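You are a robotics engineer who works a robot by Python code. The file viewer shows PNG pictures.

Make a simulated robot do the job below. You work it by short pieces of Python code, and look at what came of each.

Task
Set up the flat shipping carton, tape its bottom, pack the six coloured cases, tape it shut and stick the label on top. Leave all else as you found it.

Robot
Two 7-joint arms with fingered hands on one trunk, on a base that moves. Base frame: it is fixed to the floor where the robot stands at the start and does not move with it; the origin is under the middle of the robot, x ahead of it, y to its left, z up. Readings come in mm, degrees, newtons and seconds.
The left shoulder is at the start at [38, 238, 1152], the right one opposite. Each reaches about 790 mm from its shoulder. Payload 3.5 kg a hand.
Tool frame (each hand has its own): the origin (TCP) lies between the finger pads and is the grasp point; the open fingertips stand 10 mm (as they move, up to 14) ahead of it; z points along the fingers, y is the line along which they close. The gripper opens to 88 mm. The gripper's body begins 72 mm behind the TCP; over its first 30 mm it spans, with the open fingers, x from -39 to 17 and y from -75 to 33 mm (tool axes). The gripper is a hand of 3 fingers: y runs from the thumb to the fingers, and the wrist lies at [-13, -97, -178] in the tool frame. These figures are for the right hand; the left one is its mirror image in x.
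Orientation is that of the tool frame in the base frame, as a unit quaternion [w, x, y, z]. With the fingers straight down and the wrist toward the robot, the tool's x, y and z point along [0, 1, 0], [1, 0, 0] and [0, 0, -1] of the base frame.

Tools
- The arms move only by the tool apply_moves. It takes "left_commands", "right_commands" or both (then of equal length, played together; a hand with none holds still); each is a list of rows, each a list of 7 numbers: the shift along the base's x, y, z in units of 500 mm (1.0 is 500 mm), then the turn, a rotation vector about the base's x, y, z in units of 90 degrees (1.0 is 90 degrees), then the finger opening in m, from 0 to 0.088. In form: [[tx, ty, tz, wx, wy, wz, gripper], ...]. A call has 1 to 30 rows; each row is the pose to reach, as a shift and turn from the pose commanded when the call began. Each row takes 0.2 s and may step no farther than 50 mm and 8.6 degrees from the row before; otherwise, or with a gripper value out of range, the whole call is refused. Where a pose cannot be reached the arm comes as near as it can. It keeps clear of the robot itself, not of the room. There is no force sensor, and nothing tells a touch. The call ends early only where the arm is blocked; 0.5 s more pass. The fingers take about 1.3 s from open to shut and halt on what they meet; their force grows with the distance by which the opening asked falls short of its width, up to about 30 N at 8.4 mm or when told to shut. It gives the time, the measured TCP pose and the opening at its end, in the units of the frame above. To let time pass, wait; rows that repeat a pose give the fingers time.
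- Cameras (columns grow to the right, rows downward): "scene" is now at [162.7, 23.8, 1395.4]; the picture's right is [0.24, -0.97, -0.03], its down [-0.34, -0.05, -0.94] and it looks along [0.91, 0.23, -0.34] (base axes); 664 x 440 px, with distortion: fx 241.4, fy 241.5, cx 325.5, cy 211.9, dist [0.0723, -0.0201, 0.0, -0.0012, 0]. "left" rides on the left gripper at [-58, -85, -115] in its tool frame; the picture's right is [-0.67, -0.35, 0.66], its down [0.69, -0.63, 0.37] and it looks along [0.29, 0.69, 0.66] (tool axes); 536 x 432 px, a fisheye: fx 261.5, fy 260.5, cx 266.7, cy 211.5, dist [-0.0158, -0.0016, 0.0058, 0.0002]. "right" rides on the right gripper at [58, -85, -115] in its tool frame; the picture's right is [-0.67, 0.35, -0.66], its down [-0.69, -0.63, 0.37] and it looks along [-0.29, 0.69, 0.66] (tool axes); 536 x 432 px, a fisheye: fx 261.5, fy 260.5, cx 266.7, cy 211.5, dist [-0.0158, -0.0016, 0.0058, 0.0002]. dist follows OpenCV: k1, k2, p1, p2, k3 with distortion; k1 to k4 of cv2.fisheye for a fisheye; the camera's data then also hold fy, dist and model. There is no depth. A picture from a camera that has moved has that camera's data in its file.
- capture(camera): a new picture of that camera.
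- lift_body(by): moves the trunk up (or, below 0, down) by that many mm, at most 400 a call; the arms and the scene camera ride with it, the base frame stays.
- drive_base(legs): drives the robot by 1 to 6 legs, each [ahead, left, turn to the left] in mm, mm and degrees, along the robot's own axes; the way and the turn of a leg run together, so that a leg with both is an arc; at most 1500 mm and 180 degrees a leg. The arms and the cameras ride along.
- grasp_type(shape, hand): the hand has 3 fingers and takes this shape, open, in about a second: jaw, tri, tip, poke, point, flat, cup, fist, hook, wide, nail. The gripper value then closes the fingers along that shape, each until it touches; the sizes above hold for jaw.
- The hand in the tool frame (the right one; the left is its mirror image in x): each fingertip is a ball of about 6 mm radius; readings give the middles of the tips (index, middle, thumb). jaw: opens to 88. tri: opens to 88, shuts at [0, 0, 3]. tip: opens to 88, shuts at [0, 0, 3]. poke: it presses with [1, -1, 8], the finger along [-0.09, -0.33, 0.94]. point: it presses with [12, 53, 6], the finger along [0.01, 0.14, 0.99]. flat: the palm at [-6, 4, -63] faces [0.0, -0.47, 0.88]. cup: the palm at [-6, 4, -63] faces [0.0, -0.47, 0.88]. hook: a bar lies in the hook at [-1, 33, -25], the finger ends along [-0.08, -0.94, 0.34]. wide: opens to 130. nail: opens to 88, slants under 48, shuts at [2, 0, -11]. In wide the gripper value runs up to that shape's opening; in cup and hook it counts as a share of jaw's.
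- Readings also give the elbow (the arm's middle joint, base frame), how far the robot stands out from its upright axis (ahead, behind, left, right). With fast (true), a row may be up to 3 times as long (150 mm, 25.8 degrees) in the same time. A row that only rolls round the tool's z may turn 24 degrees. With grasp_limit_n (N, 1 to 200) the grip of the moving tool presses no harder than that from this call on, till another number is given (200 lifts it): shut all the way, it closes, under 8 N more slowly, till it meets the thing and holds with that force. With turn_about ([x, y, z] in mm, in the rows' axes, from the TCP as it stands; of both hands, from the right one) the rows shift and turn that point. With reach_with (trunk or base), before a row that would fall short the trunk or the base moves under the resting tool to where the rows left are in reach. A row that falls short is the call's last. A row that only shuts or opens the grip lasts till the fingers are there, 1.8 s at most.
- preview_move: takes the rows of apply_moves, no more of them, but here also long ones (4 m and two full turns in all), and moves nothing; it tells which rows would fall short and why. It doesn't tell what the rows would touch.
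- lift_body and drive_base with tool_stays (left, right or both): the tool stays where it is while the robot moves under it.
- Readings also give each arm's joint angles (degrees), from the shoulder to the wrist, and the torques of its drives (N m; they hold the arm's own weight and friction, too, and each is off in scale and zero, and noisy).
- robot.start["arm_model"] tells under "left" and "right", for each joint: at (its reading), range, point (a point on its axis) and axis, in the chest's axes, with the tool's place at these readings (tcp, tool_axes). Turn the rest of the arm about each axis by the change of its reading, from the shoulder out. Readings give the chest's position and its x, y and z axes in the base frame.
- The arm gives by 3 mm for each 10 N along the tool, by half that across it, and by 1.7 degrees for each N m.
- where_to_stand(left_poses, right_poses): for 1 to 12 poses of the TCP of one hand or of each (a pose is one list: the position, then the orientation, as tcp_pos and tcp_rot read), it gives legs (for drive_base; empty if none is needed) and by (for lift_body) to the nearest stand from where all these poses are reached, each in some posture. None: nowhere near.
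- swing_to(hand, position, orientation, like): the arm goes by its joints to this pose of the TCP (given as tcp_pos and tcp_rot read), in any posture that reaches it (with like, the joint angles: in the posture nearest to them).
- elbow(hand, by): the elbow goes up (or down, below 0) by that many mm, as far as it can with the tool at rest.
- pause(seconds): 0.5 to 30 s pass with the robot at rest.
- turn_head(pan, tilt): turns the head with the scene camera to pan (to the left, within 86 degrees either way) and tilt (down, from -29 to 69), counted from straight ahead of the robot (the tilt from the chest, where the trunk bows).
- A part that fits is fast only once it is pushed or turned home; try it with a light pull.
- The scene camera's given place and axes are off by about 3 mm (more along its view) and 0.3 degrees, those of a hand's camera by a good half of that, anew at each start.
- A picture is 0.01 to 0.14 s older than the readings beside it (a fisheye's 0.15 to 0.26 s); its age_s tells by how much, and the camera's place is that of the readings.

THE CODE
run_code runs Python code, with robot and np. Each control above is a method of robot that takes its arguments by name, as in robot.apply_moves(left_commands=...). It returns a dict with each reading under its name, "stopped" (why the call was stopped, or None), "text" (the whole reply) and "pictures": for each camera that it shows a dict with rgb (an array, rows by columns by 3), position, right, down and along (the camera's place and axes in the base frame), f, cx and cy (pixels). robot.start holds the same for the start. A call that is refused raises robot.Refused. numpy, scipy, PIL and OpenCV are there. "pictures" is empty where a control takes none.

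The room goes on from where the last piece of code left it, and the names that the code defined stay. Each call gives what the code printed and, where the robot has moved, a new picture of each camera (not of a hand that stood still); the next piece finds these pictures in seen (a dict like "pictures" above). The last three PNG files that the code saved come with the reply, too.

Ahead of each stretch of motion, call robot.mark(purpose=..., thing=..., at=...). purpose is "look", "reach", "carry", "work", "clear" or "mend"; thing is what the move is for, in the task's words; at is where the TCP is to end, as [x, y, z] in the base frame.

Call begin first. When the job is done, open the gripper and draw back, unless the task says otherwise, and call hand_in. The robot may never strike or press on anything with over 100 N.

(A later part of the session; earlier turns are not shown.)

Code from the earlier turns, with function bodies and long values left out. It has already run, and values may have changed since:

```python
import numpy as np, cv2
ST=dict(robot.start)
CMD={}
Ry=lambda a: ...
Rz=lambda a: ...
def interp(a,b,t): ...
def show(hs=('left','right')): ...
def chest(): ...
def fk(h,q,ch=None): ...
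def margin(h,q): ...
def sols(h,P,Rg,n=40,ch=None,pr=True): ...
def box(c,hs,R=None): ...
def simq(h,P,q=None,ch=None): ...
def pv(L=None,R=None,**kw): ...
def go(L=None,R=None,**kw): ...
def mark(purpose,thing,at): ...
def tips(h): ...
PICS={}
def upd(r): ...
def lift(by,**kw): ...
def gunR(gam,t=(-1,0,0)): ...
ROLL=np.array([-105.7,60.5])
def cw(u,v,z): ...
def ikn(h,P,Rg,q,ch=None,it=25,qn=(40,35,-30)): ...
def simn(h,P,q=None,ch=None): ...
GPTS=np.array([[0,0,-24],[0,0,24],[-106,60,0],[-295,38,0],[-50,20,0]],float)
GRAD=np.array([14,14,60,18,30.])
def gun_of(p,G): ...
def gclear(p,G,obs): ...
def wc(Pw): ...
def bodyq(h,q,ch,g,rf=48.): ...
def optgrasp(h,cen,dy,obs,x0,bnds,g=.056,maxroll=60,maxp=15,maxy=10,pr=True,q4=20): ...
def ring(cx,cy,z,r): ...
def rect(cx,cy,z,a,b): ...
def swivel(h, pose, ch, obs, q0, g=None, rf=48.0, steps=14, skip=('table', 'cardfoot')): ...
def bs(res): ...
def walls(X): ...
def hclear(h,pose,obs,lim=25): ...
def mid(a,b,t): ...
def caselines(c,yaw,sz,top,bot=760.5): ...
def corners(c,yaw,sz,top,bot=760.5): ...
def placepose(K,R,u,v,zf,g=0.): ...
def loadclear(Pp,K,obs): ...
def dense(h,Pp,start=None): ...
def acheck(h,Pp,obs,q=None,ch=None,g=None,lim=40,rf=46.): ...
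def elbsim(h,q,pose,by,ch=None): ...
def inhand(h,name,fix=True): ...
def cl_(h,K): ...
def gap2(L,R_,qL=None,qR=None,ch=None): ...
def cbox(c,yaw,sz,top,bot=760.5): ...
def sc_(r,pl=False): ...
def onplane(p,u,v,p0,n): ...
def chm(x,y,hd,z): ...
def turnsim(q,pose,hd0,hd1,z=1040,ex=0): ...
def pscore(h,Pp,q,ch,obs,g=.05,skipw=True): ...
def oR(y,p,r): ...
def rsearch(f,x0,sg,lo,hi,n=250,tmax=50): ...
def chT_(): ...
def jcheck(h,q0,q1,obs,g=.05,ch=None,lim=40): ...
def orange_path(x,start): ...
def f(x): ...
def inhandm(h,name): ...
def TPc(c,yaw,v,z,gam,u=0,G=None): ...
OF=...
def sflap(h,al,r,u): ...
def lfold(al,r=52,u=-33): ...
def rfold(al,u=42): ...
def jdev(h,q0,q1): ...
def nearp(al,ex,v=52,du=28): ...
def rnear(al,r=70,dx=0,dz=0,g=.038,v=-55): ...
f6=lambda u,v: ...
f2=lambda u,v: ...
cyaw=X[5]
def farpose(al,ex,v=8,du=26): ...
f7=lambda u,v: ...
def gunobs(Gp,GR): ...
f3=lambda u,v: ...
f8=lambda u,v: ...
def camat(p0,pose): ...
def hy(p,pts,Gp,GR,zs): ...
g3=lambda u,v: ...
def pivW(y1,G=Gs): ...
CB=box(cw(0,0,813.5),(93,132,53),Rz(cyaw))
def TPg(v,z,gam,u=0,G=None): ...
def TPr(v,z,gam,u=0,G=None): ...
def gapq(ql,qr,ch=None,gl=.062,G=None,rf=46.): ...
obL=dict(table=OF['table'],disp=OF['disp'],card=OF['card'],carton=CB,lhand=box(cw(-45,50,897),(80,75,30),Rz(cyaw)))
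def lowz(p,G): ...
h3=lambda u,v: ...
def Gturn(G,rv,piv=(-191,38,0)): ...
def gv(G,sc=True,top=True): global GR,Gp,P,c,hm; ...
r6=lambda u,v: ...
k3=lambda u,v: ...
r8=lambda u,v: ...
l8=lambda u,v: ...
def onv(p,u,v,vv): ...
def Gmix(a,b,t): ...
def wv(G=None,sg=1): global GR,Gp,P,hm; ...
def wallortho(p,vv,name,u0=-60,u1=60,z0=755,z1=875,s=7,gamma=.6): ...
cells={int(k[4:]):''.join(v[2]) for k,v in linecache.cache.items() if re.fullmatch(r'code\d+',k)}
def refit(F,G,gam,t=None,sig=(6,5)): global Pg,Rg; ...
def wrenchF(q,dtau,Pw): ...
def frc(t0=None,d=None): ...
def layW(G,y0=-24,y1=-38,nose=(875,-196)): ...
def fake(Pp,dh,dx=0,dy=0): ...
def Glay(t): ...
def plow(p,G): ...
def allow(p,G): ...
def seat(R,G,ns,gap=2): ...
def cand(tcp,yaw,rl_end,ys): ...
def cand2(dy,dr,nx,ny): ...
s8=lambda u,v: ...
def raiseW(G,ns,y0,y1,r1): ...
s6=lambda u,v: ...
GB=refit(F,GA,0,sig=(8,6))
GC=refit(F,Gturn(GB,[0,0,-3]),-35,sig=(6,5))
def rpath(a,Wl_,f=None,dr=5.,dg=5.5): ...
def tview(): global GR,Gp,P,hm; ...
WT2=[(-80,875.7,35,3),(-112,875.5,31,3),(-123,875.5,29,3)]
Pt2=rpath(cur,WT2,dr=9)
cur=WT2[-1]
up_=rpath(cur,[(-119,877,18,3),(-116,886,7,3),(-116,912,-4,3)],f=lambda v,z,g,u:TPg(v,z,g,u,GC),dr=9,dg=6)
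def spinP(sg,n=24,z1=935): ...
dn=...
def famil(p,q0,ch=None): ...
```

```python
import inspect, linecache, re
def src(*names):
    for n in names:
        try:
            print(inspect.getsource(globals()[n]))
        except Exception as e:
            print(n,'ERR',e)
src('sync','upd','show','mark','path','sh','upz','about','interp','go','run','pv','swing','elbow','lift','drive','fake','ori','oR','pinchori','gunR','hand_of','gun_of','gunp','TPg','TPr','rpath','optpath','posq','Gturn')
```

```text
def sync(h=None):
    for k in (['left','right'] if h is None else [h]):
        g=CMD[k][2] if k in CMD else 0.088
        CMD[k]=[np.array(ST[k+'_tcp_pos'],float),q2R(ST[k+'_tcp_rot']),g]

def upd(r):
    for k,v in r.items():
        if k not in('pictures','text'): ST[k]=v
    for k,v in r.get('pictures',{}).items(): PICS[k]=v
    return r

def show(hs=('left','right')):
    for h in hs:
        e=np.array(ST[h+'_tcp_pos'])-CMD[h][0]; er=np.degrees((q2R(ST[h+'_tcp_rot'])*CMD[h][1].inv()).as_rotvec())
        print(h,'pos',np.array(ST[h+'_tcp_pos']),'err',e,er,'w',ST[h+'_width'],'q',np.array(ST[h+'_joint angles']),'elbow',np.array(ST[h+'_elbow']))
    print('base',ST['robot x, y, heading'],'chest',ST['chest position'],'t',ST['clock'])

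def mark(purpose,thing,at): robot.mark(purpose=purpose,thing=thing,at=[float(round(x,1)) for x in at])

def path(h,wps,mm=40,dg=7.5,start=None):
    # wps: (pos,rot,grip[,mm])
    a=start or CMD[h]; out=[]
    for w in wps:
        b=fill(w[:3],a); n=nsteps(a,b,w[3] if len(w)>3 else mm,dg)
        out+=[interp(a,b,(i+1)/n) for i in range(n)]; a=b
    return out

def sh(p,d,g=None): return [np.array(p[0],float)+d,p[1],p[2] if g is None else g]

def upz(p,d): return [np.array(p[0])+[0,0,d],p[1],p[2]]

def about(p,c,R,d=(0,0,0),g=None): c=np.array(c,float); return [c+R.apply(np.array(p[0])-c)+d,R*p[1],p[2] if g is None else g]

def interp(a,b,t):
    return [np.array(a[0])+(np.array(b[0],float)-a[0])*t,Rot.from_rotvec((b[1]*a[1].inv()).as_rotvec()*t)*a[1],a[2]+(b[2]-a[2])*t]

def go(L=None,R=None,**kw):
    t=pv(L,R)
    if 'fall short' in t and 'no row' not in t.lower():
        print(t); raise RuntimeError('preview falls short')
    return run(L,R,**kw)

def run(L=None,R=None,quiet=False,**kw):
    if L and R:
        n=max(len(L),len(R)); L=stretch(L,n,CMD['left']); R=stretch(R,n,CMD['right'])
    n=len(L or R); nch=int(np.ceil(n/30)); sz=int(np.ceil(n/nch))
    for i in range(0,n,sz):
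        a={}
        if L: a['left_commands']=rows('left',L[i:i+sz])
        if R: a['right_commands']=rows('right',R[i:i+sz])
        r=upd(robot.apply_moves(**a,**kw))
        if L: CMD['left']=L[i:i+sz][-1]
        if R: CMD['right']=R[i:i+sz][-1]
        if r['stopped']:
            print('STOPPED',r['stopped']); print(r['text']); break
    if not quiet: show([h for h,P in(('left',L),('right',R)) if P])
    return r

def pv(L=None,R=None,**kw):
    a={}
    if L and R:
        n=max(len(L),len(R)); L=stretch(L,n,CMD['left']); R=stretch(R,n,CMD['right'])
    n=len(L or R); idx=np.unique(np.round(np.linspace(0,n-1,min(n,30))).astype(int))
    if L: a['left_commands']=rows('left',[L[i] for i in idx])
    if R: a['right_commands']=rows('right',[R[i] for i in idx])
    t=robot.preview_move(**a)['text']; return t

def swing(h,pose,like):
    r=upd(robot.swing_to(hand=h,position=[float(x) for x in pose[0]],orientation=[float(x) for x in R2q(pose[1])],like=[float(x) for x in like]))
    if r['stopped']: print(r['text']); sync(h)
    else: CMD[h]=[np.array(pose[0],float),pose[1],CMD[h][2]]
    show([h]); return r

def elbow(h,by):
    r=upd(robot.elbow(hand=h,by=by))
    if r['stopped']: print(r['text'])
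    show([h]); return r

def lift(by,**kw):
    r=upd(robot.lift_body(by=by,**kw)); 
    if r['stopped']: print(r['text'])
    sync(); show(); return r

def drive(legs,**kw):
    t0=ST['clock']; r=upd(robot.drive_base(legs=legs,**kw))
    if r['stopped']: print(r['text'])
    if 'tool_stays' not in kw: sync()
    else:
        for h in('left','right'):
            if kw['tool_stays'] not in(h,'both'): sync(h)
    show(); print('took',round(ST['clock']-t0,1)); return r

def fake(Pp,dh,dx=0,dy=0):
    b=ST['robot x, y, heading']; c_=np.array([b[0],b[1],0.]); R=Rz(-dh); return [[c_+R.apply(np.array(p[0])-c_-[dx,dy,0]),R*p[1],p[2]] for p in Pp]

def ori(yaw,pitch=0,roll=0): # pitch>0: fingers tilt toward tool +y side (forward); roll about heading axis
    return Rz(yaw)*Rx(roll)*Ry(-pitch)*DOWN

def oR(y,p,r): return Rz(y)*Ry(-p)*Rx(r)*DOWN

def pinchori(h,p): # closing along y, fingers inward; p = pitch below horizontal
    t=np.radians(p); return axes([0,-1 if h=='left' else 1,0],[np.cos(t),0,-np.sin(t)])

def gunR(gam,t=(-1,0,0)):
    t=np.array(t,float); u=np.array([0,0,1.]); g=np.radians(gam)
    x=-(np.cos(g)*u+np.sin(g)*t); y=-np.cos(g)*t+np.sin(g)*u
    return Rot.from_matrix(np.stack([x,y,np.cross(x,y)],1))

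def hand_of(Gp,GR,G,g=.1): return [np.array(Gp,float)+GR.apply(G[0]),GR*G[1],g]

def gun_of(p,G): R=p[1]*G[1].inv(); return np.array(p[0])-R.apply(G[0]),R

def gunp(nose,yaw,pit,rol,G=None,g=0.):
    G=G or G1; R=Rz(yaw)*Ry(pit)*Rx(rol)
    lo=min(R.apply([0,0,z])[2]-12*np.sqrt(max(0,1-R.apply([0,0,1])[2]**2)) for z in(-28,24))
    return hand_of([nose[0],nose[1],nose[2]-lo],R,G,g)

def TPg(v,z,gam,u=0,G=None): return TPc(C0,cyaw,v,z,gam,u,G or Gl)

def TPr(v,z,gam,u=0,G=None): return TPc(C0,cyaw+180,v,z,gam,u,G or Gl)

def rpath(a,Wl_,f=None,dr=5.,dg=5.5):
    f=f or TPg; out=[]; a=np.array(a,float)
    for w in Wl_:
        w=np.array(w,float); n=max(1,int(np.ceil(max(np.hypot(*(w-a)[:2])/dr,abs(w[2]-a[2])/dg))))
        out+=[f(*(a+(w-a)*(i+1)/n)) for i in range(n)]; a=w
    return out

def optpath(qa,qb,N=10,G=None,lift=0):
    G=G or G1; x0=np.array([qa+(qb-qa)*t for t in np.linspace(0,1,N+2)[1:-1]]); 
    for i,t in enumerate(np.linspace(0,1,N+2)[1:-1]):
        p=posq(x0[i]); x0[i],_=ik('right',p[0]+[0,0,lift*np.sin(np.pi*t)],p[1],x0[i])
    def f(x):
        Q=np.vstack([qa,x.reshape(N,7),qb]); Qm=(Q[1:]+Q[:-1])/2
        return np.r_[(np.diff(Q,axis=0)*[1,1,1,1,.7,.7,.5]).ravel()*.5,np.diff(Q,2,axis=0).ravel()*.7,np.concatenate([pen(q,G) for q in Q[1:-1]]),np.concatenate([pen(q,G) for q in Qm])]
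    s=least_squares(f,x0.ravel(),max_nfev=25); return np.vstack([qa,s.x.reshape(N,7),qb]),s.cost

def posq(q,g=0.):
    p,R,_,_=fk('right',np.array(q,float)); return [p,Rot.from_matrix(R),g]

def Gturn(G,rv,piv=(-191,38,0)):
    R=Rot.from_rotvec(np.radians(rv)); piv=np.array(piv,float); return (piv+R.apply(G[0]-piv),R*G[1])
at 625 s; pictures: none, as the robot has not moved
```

```python
from PIL import Image
for c in ['scene','left','right']:
    r=robot.capture(camera=c); upd(r)
    Image.fromarray(PICS[c]['rgb']).resize((PICS[c]['rgb'].shape[1]*2,PICS[c]['rgb'].shape[0]*2),Image.LANCZOS).save(f'now_{c}.png')
show()
print(CMD)
```

```text
left pos [885.7 330.9 832.8] err [-1.2  1.4  1.4] [-0.3 -0.8  0.1] w 39.6 q [ 46.1  33.  -73.1 122.5  23.4 -75.   80.2] elbow [758.3 717.6 970. ]
right pos [ 997.9   96.  1070.9] err [-0.8 -2.6  1.7] [ 0.4  0.2 -0.1] w 22.8 q [ 21.1  84.8 -12.  106.3 146.3 -47.6  22.2] elbow [ 658.4 -176.1 1142.4]
base [513.5, 353.7, 2.5] chest [521.9, 352.4, 1169.1] t 624.7
{'left': [array([886.9, 329.5, 831.4]), Rotation.from_matrix(array([[ 0.6,  0.8,  0.2],
                            [ 0.8, -0.6, -0.2],
                            [ 0. ,  0.3, -1. ]])), 0.062], 'right': [array([ 998.7,   98.6, 1069.2]), Rotation.from_matrix(array([[-0.2,  1. , -0.1],
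                            [ 0.5,  0.2,  0.8],
                            [ 0.8,  0.1, -0.6]])), 0.0]}
at 625 s; pictures: now_scene.png, now_left.png, now_right.png
```

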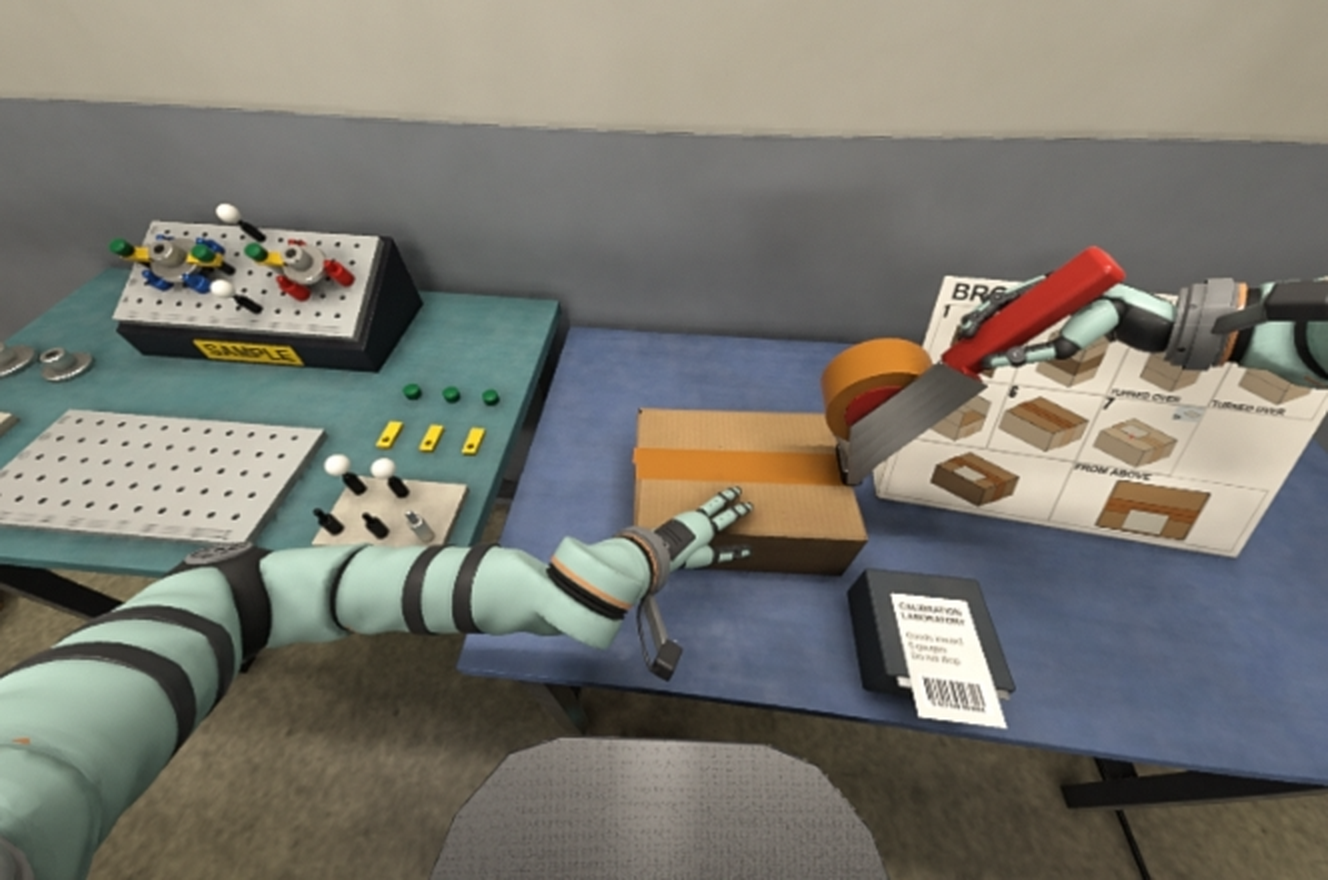

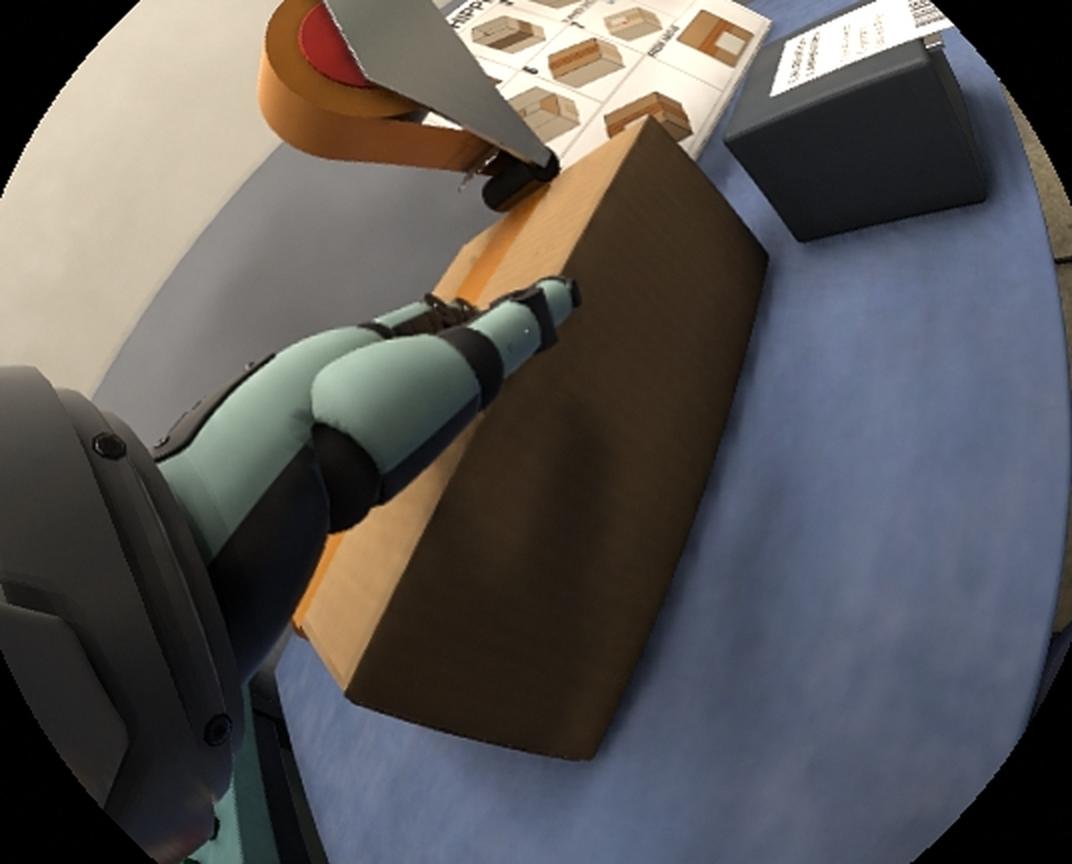

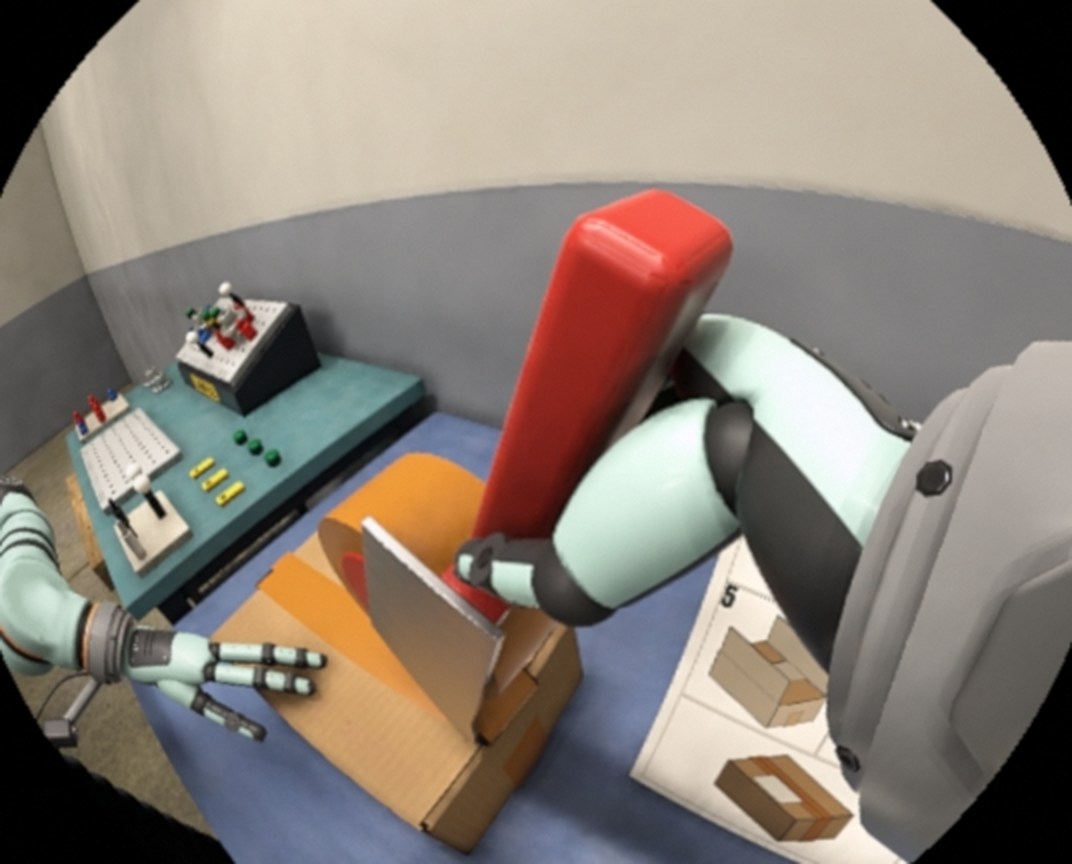

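```python
import linecache
ks=[k for k in linecache.cache]
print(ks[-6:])
import re
for k in ks:
    m=re.search(r'(\d+)',k)
    if m and not k.startswith('/') : cells[int(m.group(1))]=''.join(linecache.cache[k][2])
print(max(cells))
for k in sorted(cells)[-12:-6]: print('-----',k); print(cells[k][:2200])
```

```text
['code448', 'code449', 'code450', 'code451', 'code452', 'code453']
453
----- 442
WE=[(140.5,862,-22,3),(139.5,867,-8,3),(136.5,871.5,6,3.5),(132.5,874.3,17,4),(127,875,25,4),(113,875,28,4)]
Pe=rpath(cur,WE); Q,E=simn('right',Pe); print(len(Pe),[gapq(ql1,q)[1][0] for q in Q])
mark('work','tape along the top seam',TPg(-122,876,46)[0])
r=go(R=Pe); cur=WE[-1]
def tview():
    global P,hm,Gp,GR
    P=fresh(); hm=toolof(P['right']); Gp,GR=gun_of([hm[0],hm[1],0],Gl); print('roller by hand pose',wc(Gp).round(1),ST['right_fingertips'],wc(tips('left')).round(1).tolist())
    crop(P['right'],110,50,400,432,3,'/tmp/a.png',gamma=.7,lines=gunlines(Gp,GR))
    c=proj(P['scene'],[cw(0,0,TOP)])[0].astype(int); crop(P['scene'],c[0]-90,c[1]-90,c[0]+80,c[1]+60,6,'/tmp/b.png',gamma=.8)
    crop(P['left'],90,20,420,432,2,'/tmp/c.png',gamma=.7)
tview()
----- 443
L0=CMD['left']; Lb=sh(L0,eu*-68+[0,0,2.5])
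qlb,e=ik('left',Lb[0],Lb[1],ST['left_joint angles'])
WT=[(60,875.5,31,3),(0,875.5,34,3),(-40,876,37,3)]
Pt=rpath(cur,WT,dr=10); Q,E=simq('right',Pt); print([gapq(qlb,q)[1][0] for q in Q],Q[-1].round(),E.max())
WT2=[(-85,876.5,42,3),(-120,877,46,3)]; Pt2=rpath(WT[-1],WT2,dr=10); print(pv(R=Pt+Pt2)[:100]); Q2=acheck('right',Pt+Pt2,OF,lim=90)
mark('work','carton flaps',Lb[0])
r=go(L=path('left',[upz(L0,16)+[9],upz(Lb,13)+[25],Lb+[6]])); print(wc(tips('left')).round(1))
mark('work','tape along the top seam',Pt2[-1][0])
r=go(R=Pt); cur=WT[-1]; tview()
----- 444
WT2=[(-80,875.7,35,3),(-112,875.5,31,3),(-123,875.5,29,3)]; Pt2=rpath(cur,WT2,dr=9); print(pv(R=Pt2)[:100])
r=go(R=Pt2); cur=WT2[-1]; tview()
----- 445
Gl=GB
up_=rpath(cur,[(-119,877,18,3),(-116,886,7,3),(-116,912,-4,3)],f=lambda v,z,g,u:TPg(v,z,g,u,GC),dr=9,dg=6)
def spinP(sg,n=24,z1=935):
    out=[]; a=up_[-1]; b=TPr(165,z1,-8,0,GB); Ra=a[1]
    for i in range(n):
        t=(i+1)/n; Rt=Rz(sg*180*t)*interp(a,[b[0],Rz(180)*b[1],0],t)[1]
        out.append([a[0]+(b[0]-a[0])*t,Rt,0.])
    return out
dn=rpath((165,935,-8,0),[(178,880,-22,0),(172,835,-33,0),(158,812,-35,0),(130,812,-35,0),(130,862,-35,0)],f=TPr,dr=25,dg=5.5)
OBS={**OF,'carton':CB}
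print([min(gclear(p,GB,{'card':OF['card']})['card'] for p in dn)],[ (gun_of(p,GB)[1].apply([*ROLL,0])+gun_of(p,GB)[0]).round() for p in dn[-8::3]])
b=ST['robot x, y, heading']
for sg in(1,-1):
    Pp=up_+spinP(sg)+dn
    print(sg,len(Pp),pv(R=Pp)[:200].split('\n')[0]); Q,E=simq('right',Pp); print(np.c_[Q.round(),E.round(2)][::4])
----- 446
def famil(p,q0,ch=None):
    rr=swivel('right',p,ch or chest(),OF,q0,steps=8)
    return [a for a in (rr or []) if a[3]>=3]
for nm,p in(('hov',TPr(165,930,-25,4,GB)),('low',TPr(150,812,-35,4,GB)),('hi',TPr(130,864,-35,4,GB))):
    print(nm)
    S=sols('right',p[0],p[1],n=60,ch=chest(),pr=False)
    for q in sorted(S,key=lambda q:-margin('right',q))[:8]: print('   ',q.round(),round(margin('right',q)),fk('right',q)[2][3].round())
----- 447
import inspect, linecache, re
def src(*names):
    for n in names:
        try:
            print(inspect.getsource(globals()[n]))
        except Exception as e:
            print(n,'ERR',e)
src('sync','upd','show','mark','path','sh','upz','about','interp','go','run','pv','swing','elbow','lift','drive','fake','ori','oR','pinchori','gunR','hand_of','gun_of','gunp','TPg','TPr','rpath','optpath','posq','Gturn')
at 625 s; pictures: none, as the robot has not moved
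```

```python
np.set_printoptions(linewidth=200,suppress=True,precision=1)
print({k:(v[0].round().tolist(),v[1].round().tolist()) for k,v in obL.items()},GPTS,GRAD)
obL['carton']=box(cw(0,0,813.5),(93,132,53),Rz(cyaw))
Q,E=simq('right',up_); qa=Q[-1]; print(qa.round())
for nm,p in(('hov',TPr(160,925,-12,0,GB)),('low',TPr(150,812,-35,4,GB)),('press',TPr(130,812,-35,4,GB)),('hi',TPr(130,864,-35,4,GB))):
    print(nm,p[0].round(),(p[0]+p[1].apply([-13,-97,-178])).round())
    S=sols('right',p[0],p[1],n=80,ch=chest(),pr=False)
    for q in sorted(S,key=lambda q:-margin('right',q))[:10]: print('   ',q.round(),round(margin('right',q)),fk('right',q)[2][3].round())
```

```text
{'table': ([1050.0, 0.0, 740.0], [305.0, 598.0, 20.0]), 'disp': ([815.0, 82.0, 797.0], [72.0, 60.0, 42.0]), 'card': ([1071.0, -142.0, 896.0], [3.0, 150.0, 210.0]), 'carton': ([994.0, 280.0, 813.0], [93.0, 132.0, 53.0]), 'lhand': ([948.0, 329.0, 897.0], [80.0, 75.0, 30.0])} [[   0.    0.  -24.]
 [   0.    0.   24.]
 [-106.   60.    0.]
 [-295.   38.    0.]
 [ -50.   20.    0.]] [14. 14. 60. 18. 30.]
[ 76.  76. -49. 119. 106. -75.  82.]
hov [1002.   36. 1110.] [1073.  125. 1278.]
    [ 121.   59. -116.   78. -125.  155.  -41.] 9 [ 824.   -9. 1329.]
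    [ 134.   50. -142.   78.  -93.  130.  -32.] 5 [ 816.   38. 1373.]
    [  99.  -13.   78.   78.  -11.  161. -138.] 3 [ 853.  268. 1161.]
    [135.   1. 144.  78. -16. 111. -72.] 3 [ 823.  256. 1330.]
low [999. -20. 950.] [1072.   -3. 1139.]
    [  84.   70.  -86.   76. -119.  132.  -38.] 32 [ 806.  -92. 1204.]
    [  94.   -3.  102.   76.   23.  133. -120.] 20 [ 877.  208. 1140.]
    [ 100.   -0.  114.   76.  -74. -122.  154.] 18 [ 880.  208. 1172.]
    [  97.   69. -107.   76.  159. -119. -133.] 5 [ 813.  -77. 1239.]
    [  87.   -3.   90.   76.  -39. -148.  167.] 5 [ 872.  201. 1108.]
    [  67.   66.  -57.   75. -155.  160.  -58.] 4 [ 800.  -97. 1148.]
    [  82.   -3.   83.   76.   14.  161. -145.] 3 [ 869.  194. 1089.]
    [  72.   68.  -66.   76.  161. -149. -106.] 3 [ 802.  -97. 1166.]
    [115.  12. 144.  75.   8.  99. -85.] 3 [ 880.  174. 1258.]
    [ 115.   59. -144.   75.  -70.  100.  -36.] 3 [ 832.  -25. 1295.]
press [999.  -0. 950.] [1072.   17. 1139.]
    [ 102.   67. -115.   77.  -94.  114.  -30.] 32 [ 821.  -63. 1254.]
    [  83.   69.  -82.   78. -121.  134.  -36.] 30 [ 810.  -88. 1197.]
    [  97.   -5.  107.   78.  -63. -130.  158.] 14 [ 873.  224. 1152.]
    [ 112.    4.  134.   77.  -97. -106.  154.] 13 [ 877.  207. 1230.]
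    [114.   6. 138.  77.  13. 103. -90.] 9 [ 877.  201. 1242.]
    [  90.   69.  -95.   78.  158. -125. -124.] 6 [ 814.  -81. 1220.]
    [  68.   65.  -57.   77. -153.  160.  -54.] 4 [ 805.  -92. 1147.]
    [  84.   -6.   84.   78.   14.  160. -143.] 4 [ 865.  210. 1092.]
    [ 116.   58. -144.   77.  -69.   98.  -33.] 3 [ 835.  -18. 1298.]
    [  88.   -6.   91.   78.  -40. -148.  169.] 3 [ 867.  217. 1110.]
hi [ 999.   -0. 1002.] [1072.   17. 1191.]
    [ 110.   68. -119.   78.  -94.  120.  -34.] 28 [ 811.  -61. 1285.]
    [ 112.    1.  121.   78.   12.  121. -107.] 24 [ 873.  221. 1228.]
    [  90.   71.  -85.   78. -123.  142.  -41.] 22 [ 806.  -88. 1226.]
    [ 110.   -0.  118.   78.  -81. -124.  156.] 16 [ 873.  223. 1219.]
    [ 121.   61. -141.   77.  -75.  108.  -36.] 6 [ 819.  -26. 1321.]
    [ 122.   10.  142.   77. -110. -105.  158.] 5 [ 867.  193. 1288.]
    [122.  10. 142.  78.   3. 105. -88.] 5 [ 867.  193. 1288.]
    [  79.   69.  -67.   78. -146.  161.  -54.] 3 [ 806.  -93. 1192.]
    [  92.   -5.   88.   78.    4.  161. -147.] 3 [ 873.  216. 1133.]
    [  95.   -5.   93.   78.  -45. -151.  169.] 3 [ 874.  220. 1147.]
at 625 s; pictures: none, as the robot has not moved
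```

```python
def spin2(sg,a,b,n=24,up=0):
    out=[]
    for i in range(n):
        t=(i+1)/n; Rt=Rz(sg*180*t)*interp(a,[b[0],Rz(180)*b[1],0],t)[1]
        out.append([a[0]+(b[0]-a[0])*t+[0,0,up*np.sin(np.pi*t)],Rt,0.])
    return out
a=up_[-1]; hv=(160,915,-10,0); b=TPr(*hv,GB)
dn=rpath(hv,[(175,870,-24,0),(170,830,-33,2),(156,812,-35,3),(130,812,-35,3),(130,862,-35,3)],f=TPr,dr=25,dg=5.5)
bx,by,bh=ST['robot x, y, heading']
for z in(1169,1250,1320,1380):
  for (x,y,h) in((bx,by,bh),(540,by,0),(540,250,0),(540,150,0),(520,150,20),(520,50,30)):
    ch=chm(x,y,h,z); row=[]
    for sg in(1,-1):
        q0,e=ikn('right',a[0],a[1],qa,ch)
        for _ in range(3): q0,e=ikn('right',a[0],a[1],q0,ch)
        Q,E=simn('right',spin2(sg,a,b)+dn,q0,ch)
        row.append((sg,round(float(E.max()),2),round(min(margin('right',q) for q in Q)),Q[-3].round().astype(int).tolist()))
    print(z,(x,y,h),row)
```

```text
1169 (513.5, 353.7, 2.5) [(1, 1.96, 2, [84, 69, -84, 77, 158, -133, -118]), (-1, 1.78, 2, [120, 50, -145, 74, 162, -99, 170])]
1169 (540, 353.7, 0) [(1, 1.87, 2, [85, 70, -85, 83, 157, -131, -117]), (-1, 1.81, 2, [124, 48, -145, 82, 162, -92, 170])]
1169 (540, 250, 0) [(1, 2.37, 2, [88, 59, -84, 87, 159, -126, -105]), (-1, 2.87, 2, [168, -21, -145, 45, 162, -159, 170])]
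1169 (540, 150, 0) [(1, 2.88, 2, [89, 46, -81, 83, 160, -125, -95]), (-1, 3.92, 2, [168, 54, -4, 4, 100, -107, -170])]
1169 (520, 150, 20) [(1, 1.55, 2, [80, 77, -79, 102, 157, -116, -96]), (-1, 3.08, 2, [168, -21, -145, 51, 162, -155, 170])]
1169 (520, 50, 30) [(1, 1.49, 2, [76, 77, -75, 105, 155, -110, -87]), (-1, 3.19, 2, [168, -21, -145, 44, 162, -160, 170])]
1250 (513.5, 353.7, 2.5) [(1, 0.99, 2, [66, 58, -71, 66, 145, -132, -122]), (-1, 1.45, 2, [100, 44, -145, 59, 162, -99, 170])]
1250 (540, 353.7, 0) [(1, 0.78, 2, [67, 59, -73, 72, 144, -130, -120]), (-1, 1.46, 2, [105, 43, -145, 70, 162, -88, 170])]
1250 (540, 250, 0) [(1, 0.8, 2, [71, 50, -75, 76, 146, -127, -109]), (-1, 4.06, 2, [168, 16, 1, 4, 113, -94, -170])]
1250 (540, 150, 0) [(1, 1.17, 2, [74, 37, -75, 72, 147, -127, -99]), (-1, 4.62, 2, [168, 31, 15, 4, 117, -78, -170])]
1250 (520, 150, 20) [(1, 0.55, 2, [60, 66, -68, 92, 145, -116, -98]), (-1, 3.2, 2, [168, -21, -145, 55, 162, -153, 170])]
1250 (520, 50, 30) [(1, 0.53, 2, [57, 66, -64, 96, 143, -112, -88]), (-1, 3.32, 2, [168, -21, -145, 49, 162, -157, 170])]
1320 (513.5, 353.7, 2.5) [(1, 0.45, 2, [55, 46, -58, 52, 129, -133, -129]), (-1, 1.34, 2, [84, 39, -139, 44, 162, -100, 170])]
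1320 (540, 353.7, 0) [(1, 0.36, 2, [55, 48, -61, 60, 131, -131, -126]), (-1, 1.37, 2, [89, 38, -145, 54, 162, -92, 170])]
1320 (540, 250, 0) [(1, 0.36, 2, [59, 40, -66, 64, 133, -128, -114]), (-1, 0.67, 2, [84, -18, 116, 64, -65, -113, 170])]
1320 (540, 150, 0) [(1, 0.49, 2, [63, 27, -67, 59, 133, -129, -105]), (-1, 1.19, 2, [97, -19, 143, 59, -86, -101, 170])]
1320 (520, 150, 20) [(1, 0.24, 2, [49, 56, -61, 82, 134, -118, -102]), (-1, 4.54, 2, [168, 18, 6, 4, 117, -89, -170])]
1320 (520, 50, 30) [(1, 0.23, 2, [46, 56, -58, 86, 133, -114, -92]), (-1, 0.71, 2, [97, -9, 144, 85, -79, -95, 170])]
1380 (513.5, 353.7, 2.5) [(1, 0.12, 2, [52, 31, -45, 28, 105, -126, -146]), (-1, 0.21, 2, [68, 9, 119, 28, -72, -108, 170])]
1380 (540, 353.7, 0) [(1, 0.1, 2, [49, 35, -49, 41, 112, -128, -138]), (-1, 0.19, 2, [66, -1, 103, 42, -55, -112, 170])]
1380 (540, 250, 0) [(1, 0.09, 2, [52, 28, -56, 47, 117, -128, -124]), (-1, 0.68, 2, [77, -10, 126, 47, -77, -102, 170])]
1380 (540, 150, 0) [(1, 5.13, 2, [168, 63, 35, 4, 136, -101, -170]), (-1, 1.18, 2, [82, -15, 138, 42, -86, -100, 170])]
1380 (520, 150, 20) [(1, 0.03, 2, [41, 46, -55, 70, 124, -119, -108]), (-1, 0.6, 2, [78, -11, 128, 70, -68, -101, 170])]
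1380 (520, 50, 30) [(1, 0.02, 2, [38, 46, -52, 74, 123, -115, -98]), (-1, 0.72, 2, [86, -6, 145, 74, -81, -90, 170])]
at 625 s; pictures: none, as the robot has not moved
```

```python
WRt=np.array([-13,-97,-178.])
p_,R_,pts_,axs_=fk('right',ST['right_joint angles']); ax7=R_.T@axs_[6]; print('ax7 tool',ax7.round(2),'in gun',GB[1].apply(ax7).round(2).tolist())
def wpose(Wp,yaw,gam,rol=0,G=None):
    G=G or GB; RG=Rz(cyaw+yaw)*Ry(rol)*gunR(gam,[0,-1,0]); Rh=RG*G[1]; return [np.array(Wp,float)-Rh.apply(WRt),Rh,0.]
def wof(p): return p[0]+p[1].apply(WRt)
print(wof(CMD['right']).round(),wof(up_[-1]).round(),wof(TPr(165,900,-33,0,GB)).round())
from scipy.interpolate import CubicSpline, PchipInterpolator
def keyp(K,n):
    K=np.array(K,float); f=PchipInterpolator(np.linspace(0,1,len(K)),K); return [wpose(k[:3],*k[3:]) for k in f(np.linspace(0,1,n+1)[1:])]
w0=wof(up_[-1]); w1=wof(TPr(170,890,-33,2,GB))
for rol in(0,-10,10):
  K=[[*w0,0,-4,0],[925,230,1265,15,-22,0],[950,220,1275,60,-32,rol],[990,170,1275,110,-33,rol],[1045,60,1260,155,-33,rol*.5],[*w1,180,-33,0]]
  Ps=keyp(K,34)
  dn=rpath((170,890,-33,2),[(168,840,-35,3),(156,812,-35,3),(130,812,-35,3),(130,862,-35,3)],f=TPr,dr=25,dg=5.5)
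  for z in(1169,1230,1290,1350):
    ch=chm(bx,by,bh,z); q0=qa
    for _ in range(3): q0,e=ikn('right',a[0],a[1],q0,ch)
    Q,E=simn('right',Ps+dn,q0,ch)
    print(rol,z,round(float(E.max()),3),int(E.argmax()),round(min(margin('right',q) for q in Q)),Q[[10,20,27,33,-3,-1]].round().astype(int).tolist())
  print({k:min(gclear(p,GB,obL)[k] for p in Ps) for k in obL})
```

```text
ax7 tool [0.  0.6 0.8] in gun [0.68, 0.53, 0.5]
[ 929.  -73. 1152.] [ 925.  121. 1268.] [1076.   -7. 1231.]
0 1169 0.43 27 2 [[79, 52, -44, 112, 113, -99, 54], [77, 58, -43, 101, 158, -118, -21], [116, 72, -110, 85, 162, -128, -96], [108, 72, -111, 74, 162, -135, -125], [83, 69, -83, 77, 158, -133, -117], [96, 71, -94, 78, 162, -135, -117]]
0 1230 0.171 27 2 [[67, 48, -45, 111, 103, -95, 49], [66, 53, -43, 100, 148, -116, -26], [90, 70, -87, 83, 162, -129, -92], [85, 68, -89, 70, 161, -137, -121], [70, 61, -74, 69, 148, -133, -121], [77, 65, -79, 72, 157, -136, -117]]
0 1290 0.0 26 4 [[58, 44, -46, 109, 93, -91, 43], [58, 49, -43, 97, 139, -114, -32], [71, 63, -69, 80, 160, -133, -88], [71, 62, -77, 64, 150, -136, -123], [59, 51, -63, 59, 136, -134, -124], [65, 57, -69, 65, 146, -136, -120]]
0 1350 0.0 26 14 [[50, 40, -48, 105, 85, -85, 37], [50, 44, -43, 93, 131, -112, -39], [61, 57, -63, 74, 150, -131, -93], [61, 53, -66, 55, 138, -136, -127], [51, 39, -49, 43, 117, -133, -134], [55, 46, -55, 53, 132, -138, -124]]
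{'table': 115, 'disp': 85, 'card': 41, 'carton': 25, 'lhand': -5}
-10 1169 0.66 26 2 [[77, 51, -41, 112, 106, -95, 51], [73, 54, -36, 101, 160, -116, -20], [126, 69, -123, 83, 162, -130, -99], [108, 72, -111, 74, 162, -134, -125], [83, 69, -83, 77, 158, -133, -117], [96, 71, -94, 78, 162, -135, -117]]
-10 1230 0.342 26 2 [[66, 47, -43, 111, 96, -90, 46], [63, 50, -37, 100, 152, -113, -26], [97, 69, -97, 83, 162, -128, -95], [86, 68, -90, 70, 161, -137, -122], [70, 61, -74, 69, 148, -133, -121], [77, 65, -79, 72, 157, -136, -117]]
-10 1290 0.11 26 2 [[57, 43, -44, 109, 87, -85, 40], [55, 46, -38, 97, 144, -111, -33], [76, 65, -78, 80, 162, -131, -91], [72, 62, -78, 64, 150, -136, -124], [59, 51, -63, 59, 136, -134, -124], [65, 57, -69, 65, 146, -136, -120]]
-10 1350 0.0 25 6 [[49, 39, -46, 105, 79, -79, 33], [48, 42, -40, 93, 136, -109, -40], [63, 57, -67, 74, 157, -133, -91], [61, 53, -66, 55, 138, -136, -128], [51, 39, -49, 43, 118, -133, -134], [55, 46, -55, 53, 132, -138, -124]]
{'table': 115, 'disp': 85, 'card': 41, 'carton': 26, 'lhand': 4}
10 1169 0.27 28 2 [[81, 54, -47, 113, 120, -103, 56], [82, 62, -51, 101, 155, -120, -22], [109, 74, -100, 85, 162, -128, -94], [108, 72, -110, 74, 162, -135, -125], [83, 69, -83, 77, 158, -133, -117], [96, 71, -94, 78, 162, -135, -117]]
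10 1230 0.045 28 2 [[69, 50, -48, 111, 110, -100, 52], [70, 56, -49, 100, 145, -118, -27], [82, 69, -75, 83, 162, -132, -88], [84, 68, -87, 70, 161, -139, -120], [70, 61, -74, 69, 148, -133, -121], [77, 65, -79, 72, 157, -136, -117]]
10 1290 0.0 26 10 [[60, 46, -49, 109, 100, -96, 47], [60, 51, -47, 98, 135, -116, -31], [69, 63, -66, 80, 154, -131, -90], [71, 62, -76, 64, 150, -137, -123], [59, 51, -63, 59, 136, -134, -124], [65, 57, -69, 65, 146, -136, -120]]
10 1350 0.0 42 20 [[51, 41, -50, 105, 90, -91, 40], [52, 46, -46, 93, 125, -114, -37], [59, 56, -60, 74, 143, -130, -94], [60, 53, -65, 55, 138, -137, -127], [51, 39, -49, 43, 117, -133, -134], [55, 46, -55, 53, 132, -138, -124]]
{'table': 115, 'disp': 85, 'card': 41, 'carton': 23, 'lhand': 2}
at 625 s; pictures: none, as the robot has not moved
```

```python
ql0=np.array(ST['left_joint angles'],float)
for z in(1300,1340,1370):
    q=ql0
    for zz in np.linspace(1169,z,8): q,e=ikn('left',CMD['left'][0],CMD['left'][1],q,chm(bx,by,bh,zz))
    print(z,q.round(),round(e,3),round(margin('left',q)),fk('left',q,chm(bx,by,bh,z))[2][3].round())
ZC=1340; ch=chm(bx,by,bh,ZC); q=ql0
for zz in np.linspace(1169,ZC,8): q,e=ikn('left',CMD['left'][0],CMD['left'][1],q,chm(bx,by,bh,zz))
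qlh=q
up2=rpath(cur,[(-119,877,18,3),(-116,886,7,3),(-116,912,-4,3)],f=lambda v,z,g,u:TPg(v,z,g,u,GC),dr=9,dg=6)
w0=wof(up2[-1]); w1=wof(TPr(172,880,-33,2,GB))
for rol in(10,16):
    K=[[*w0,0,-4,0],[930,175,1262,22,-20,rol*.3],[955,185,1262,65,-30,rol],[995,140,1260,112,-33,rol],[1045,50,1250,156,-33,rol*.55],[*w1,180,-33,0]]
    Ps=keyp(K,32)
    dn=rpath((172,880,-33,2),[(168,838,-35,3),(156,814,-35,3),(130,812,-35,3),(130,862,-35,3)],f=TPr,dr=25,dg=5.5)
    q0=qa
    for zz in np.linspace(1169,ZC,8): q0,e=ikn('right',up2[-1][0],up2[-1][1],q0,chm(bx,by,bh,zz))
    Q,E=simn('right',Ps+dn,q0,ch); print(rol,E.max().round(3),round(min(margin('right',q) for q in Q)),q0.round(),Q[-3].round())
    print([gapq(qlh,q,ch,G=GB)[1][0] for q in Q[:32:2]],min(gapq(qlh,q,ch,G=GB)[0][0] for q in Q))
    print({k:[gclear(p,GB,obL)[k] for p in (Ps+dn)[::3]] for k in('card','carton')})
    acheck('right',Ps+dn,{**OF,'carton':CB},q0,ch,lim=120)
    print([round(gun_of(p,GB)[1].as_matrix()[2,1],2) for p in Ps[::3]])
    print(max(np.degrees((b_[1]*a_[1].inv()).magnitude()) for a_,b_ in zip([up2[-1]]+Ps,Ps)),max(np.linalg.norm(b_[0]-a_[0]) for a_,b_ in zip([up2[-1]]+Ps,Ps)))
```

```text
1300 [ 24.  22. -65.  94.   7. -46.  57.] 0.0 45 [ 656.  677. 1037.]
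1340 [ 22.  18. -66.  84.  -0. -37.  57.] 0.0 41 [ 648.  661. 1071.]
1370 [ 21.  15. -66.  75.  -6. -30.  57.] 0.0 38 [ 642.  645. 1098.]
10 0.0 21 [ 45.  60. -46. 112.  78. -66.  73.] [  52.   41.  -52.   46.  122. -134. -132.]
[95, 78, 68, 66, 68, 73, 82, 95, 115, 136, 156, 161, 154, 154, 161, 175] 149
{'card': [115, 110, 103, 91, 73, 84, 102, 77, 57, 49, 39, 14, 5, 31], 'carton': [34, 27, 26, 28, 32, 35, 36, 34, 31, 22, 20, 21, -3, -16]}
right n 40 err 0.002 margin 15 qend [  52.   46.  -47.   56.  133. -148. -116.] elb [ 794.  -38. 1234.] {'card': (61, 'cam', 35)}
[np.float64(-0.12), np.float64(-0.26), np.float64(-0.36), np.float64(-0.44), np.float64(-0.49), np.float64(-0.52), np.float64(-0.54), np.float64(-0.54), np.float64(-0.54), np.float64(-0.54), np.float64(-0.54)]
7.869098101418301 20.489532652081216
16 0.0 24 [ 45.  60. -46. 112.  78. -66.  73.] [  52.   41.  -52.   46.  122. -134. -132.]
[94, 76, 65, 64, 66, 83, 101, 119, 142, 167, 187, 188, 174, 166, 167, 176] 149
{'card': [115, 112, 103, 87, 60, 51, 71, 54, 41, 39, 36, 14, 5, 31], 'carton': [34, 25, 24, 26, 30, 33, 36, 31, 27, 20, 19, 21, -3, -16]}
right n 40 err 0.002 margin 16 qend [  53.   46.  -48.   56.  133. -147. -117.] elb [ 795.  -38. 1236.] {'card': (61, 'cam', 35)}
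[np.float64(-0.12), np.float64(-0.26), np.float64(-0.36), np.float64(-0.44), np.float64(-0.48), np.float64(-0.51), np.float64(-0.52), np.float64(-0.53), np.float64(-0.54), np.float64(-0.54), np.float64(-0.54)]
8.14587668495627 19.768357510772717
at 625 s; pictures: none, as the robot has not moved
```

```python
mark('carry','tape gun to the right end wall',TPr(168,838,-35,3,GB)[0])
r=go(R=up2); print(ST['right_fingertips'])
gl_,gr_=CMD['left'][2],CMD['right'][2]
r=lift(170,tool_stays='both'); print(CMD['left'][2],CMD['right'][2],wc(tips('left')).round(1),ST['right_fingertips'])
Gl=GB; tview()
```

```text
right pos [ 994.6  220.6 1106.4] err [-1.3  0.2  0.2] [ 0.2  0.2 -0.1] w 23.0 q [ 74.6  76.8 -46.2 120.3 106.1 -75.7  83.3] elbow [ 775.2 -119.3 1206.4]
base [513.4, 353.7, 2.5] chest [524.0, 352.4, 1169.2] t 627.2
[[4.6, 12.6, 1.9], [-8.6, 21.5, 2.0], [-3.1, -19.5, 0.9]]
left pos [885.6 330.7 832.2] err [0. 0. 0.] [0. 0. 0.] w 41.7 q [ 33.6  22.3 -81.8  84.6  -6.5 -40.2  82.7] elbow [ 693.3  677.4 1101.4]
right pos [ 994.5  220.4 1106.4] err [0. 0. 0.] [0. 0. 0.] w 22.8 q [ 50.9  63.6 -54.9 112.   77.9 -58.6  74.7] elbow [ 747.6 -105.5 1282.4]
base [513.5, 353.6, 2.5] chest [490.4, 352.6, 1337.5] t 630.4
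0.062 0.0 [[ -64.2   -3.1  870.1]
 [ -41.8    9.3  866.6]
 [-117.     3.1  869.6]] [[3.6, 14.0, 2.3], [-9.0, 19.6, 3.9], [1.0, -19.4, 1.0]]
roller by hand pose [  -3.1 -128.3  916.3] [[3.6, 14.0, 2.3], [-9.0, 19.6, 3.9], [1.0, -19.4, 1.0]] [[-64.2, -3.1, 870.1], [-41.8, 9.3, 866.6], [-117.0, 3.1, 869.6]]
at 630 s; pictures: scene, right, a.png, b.png, c.png
```

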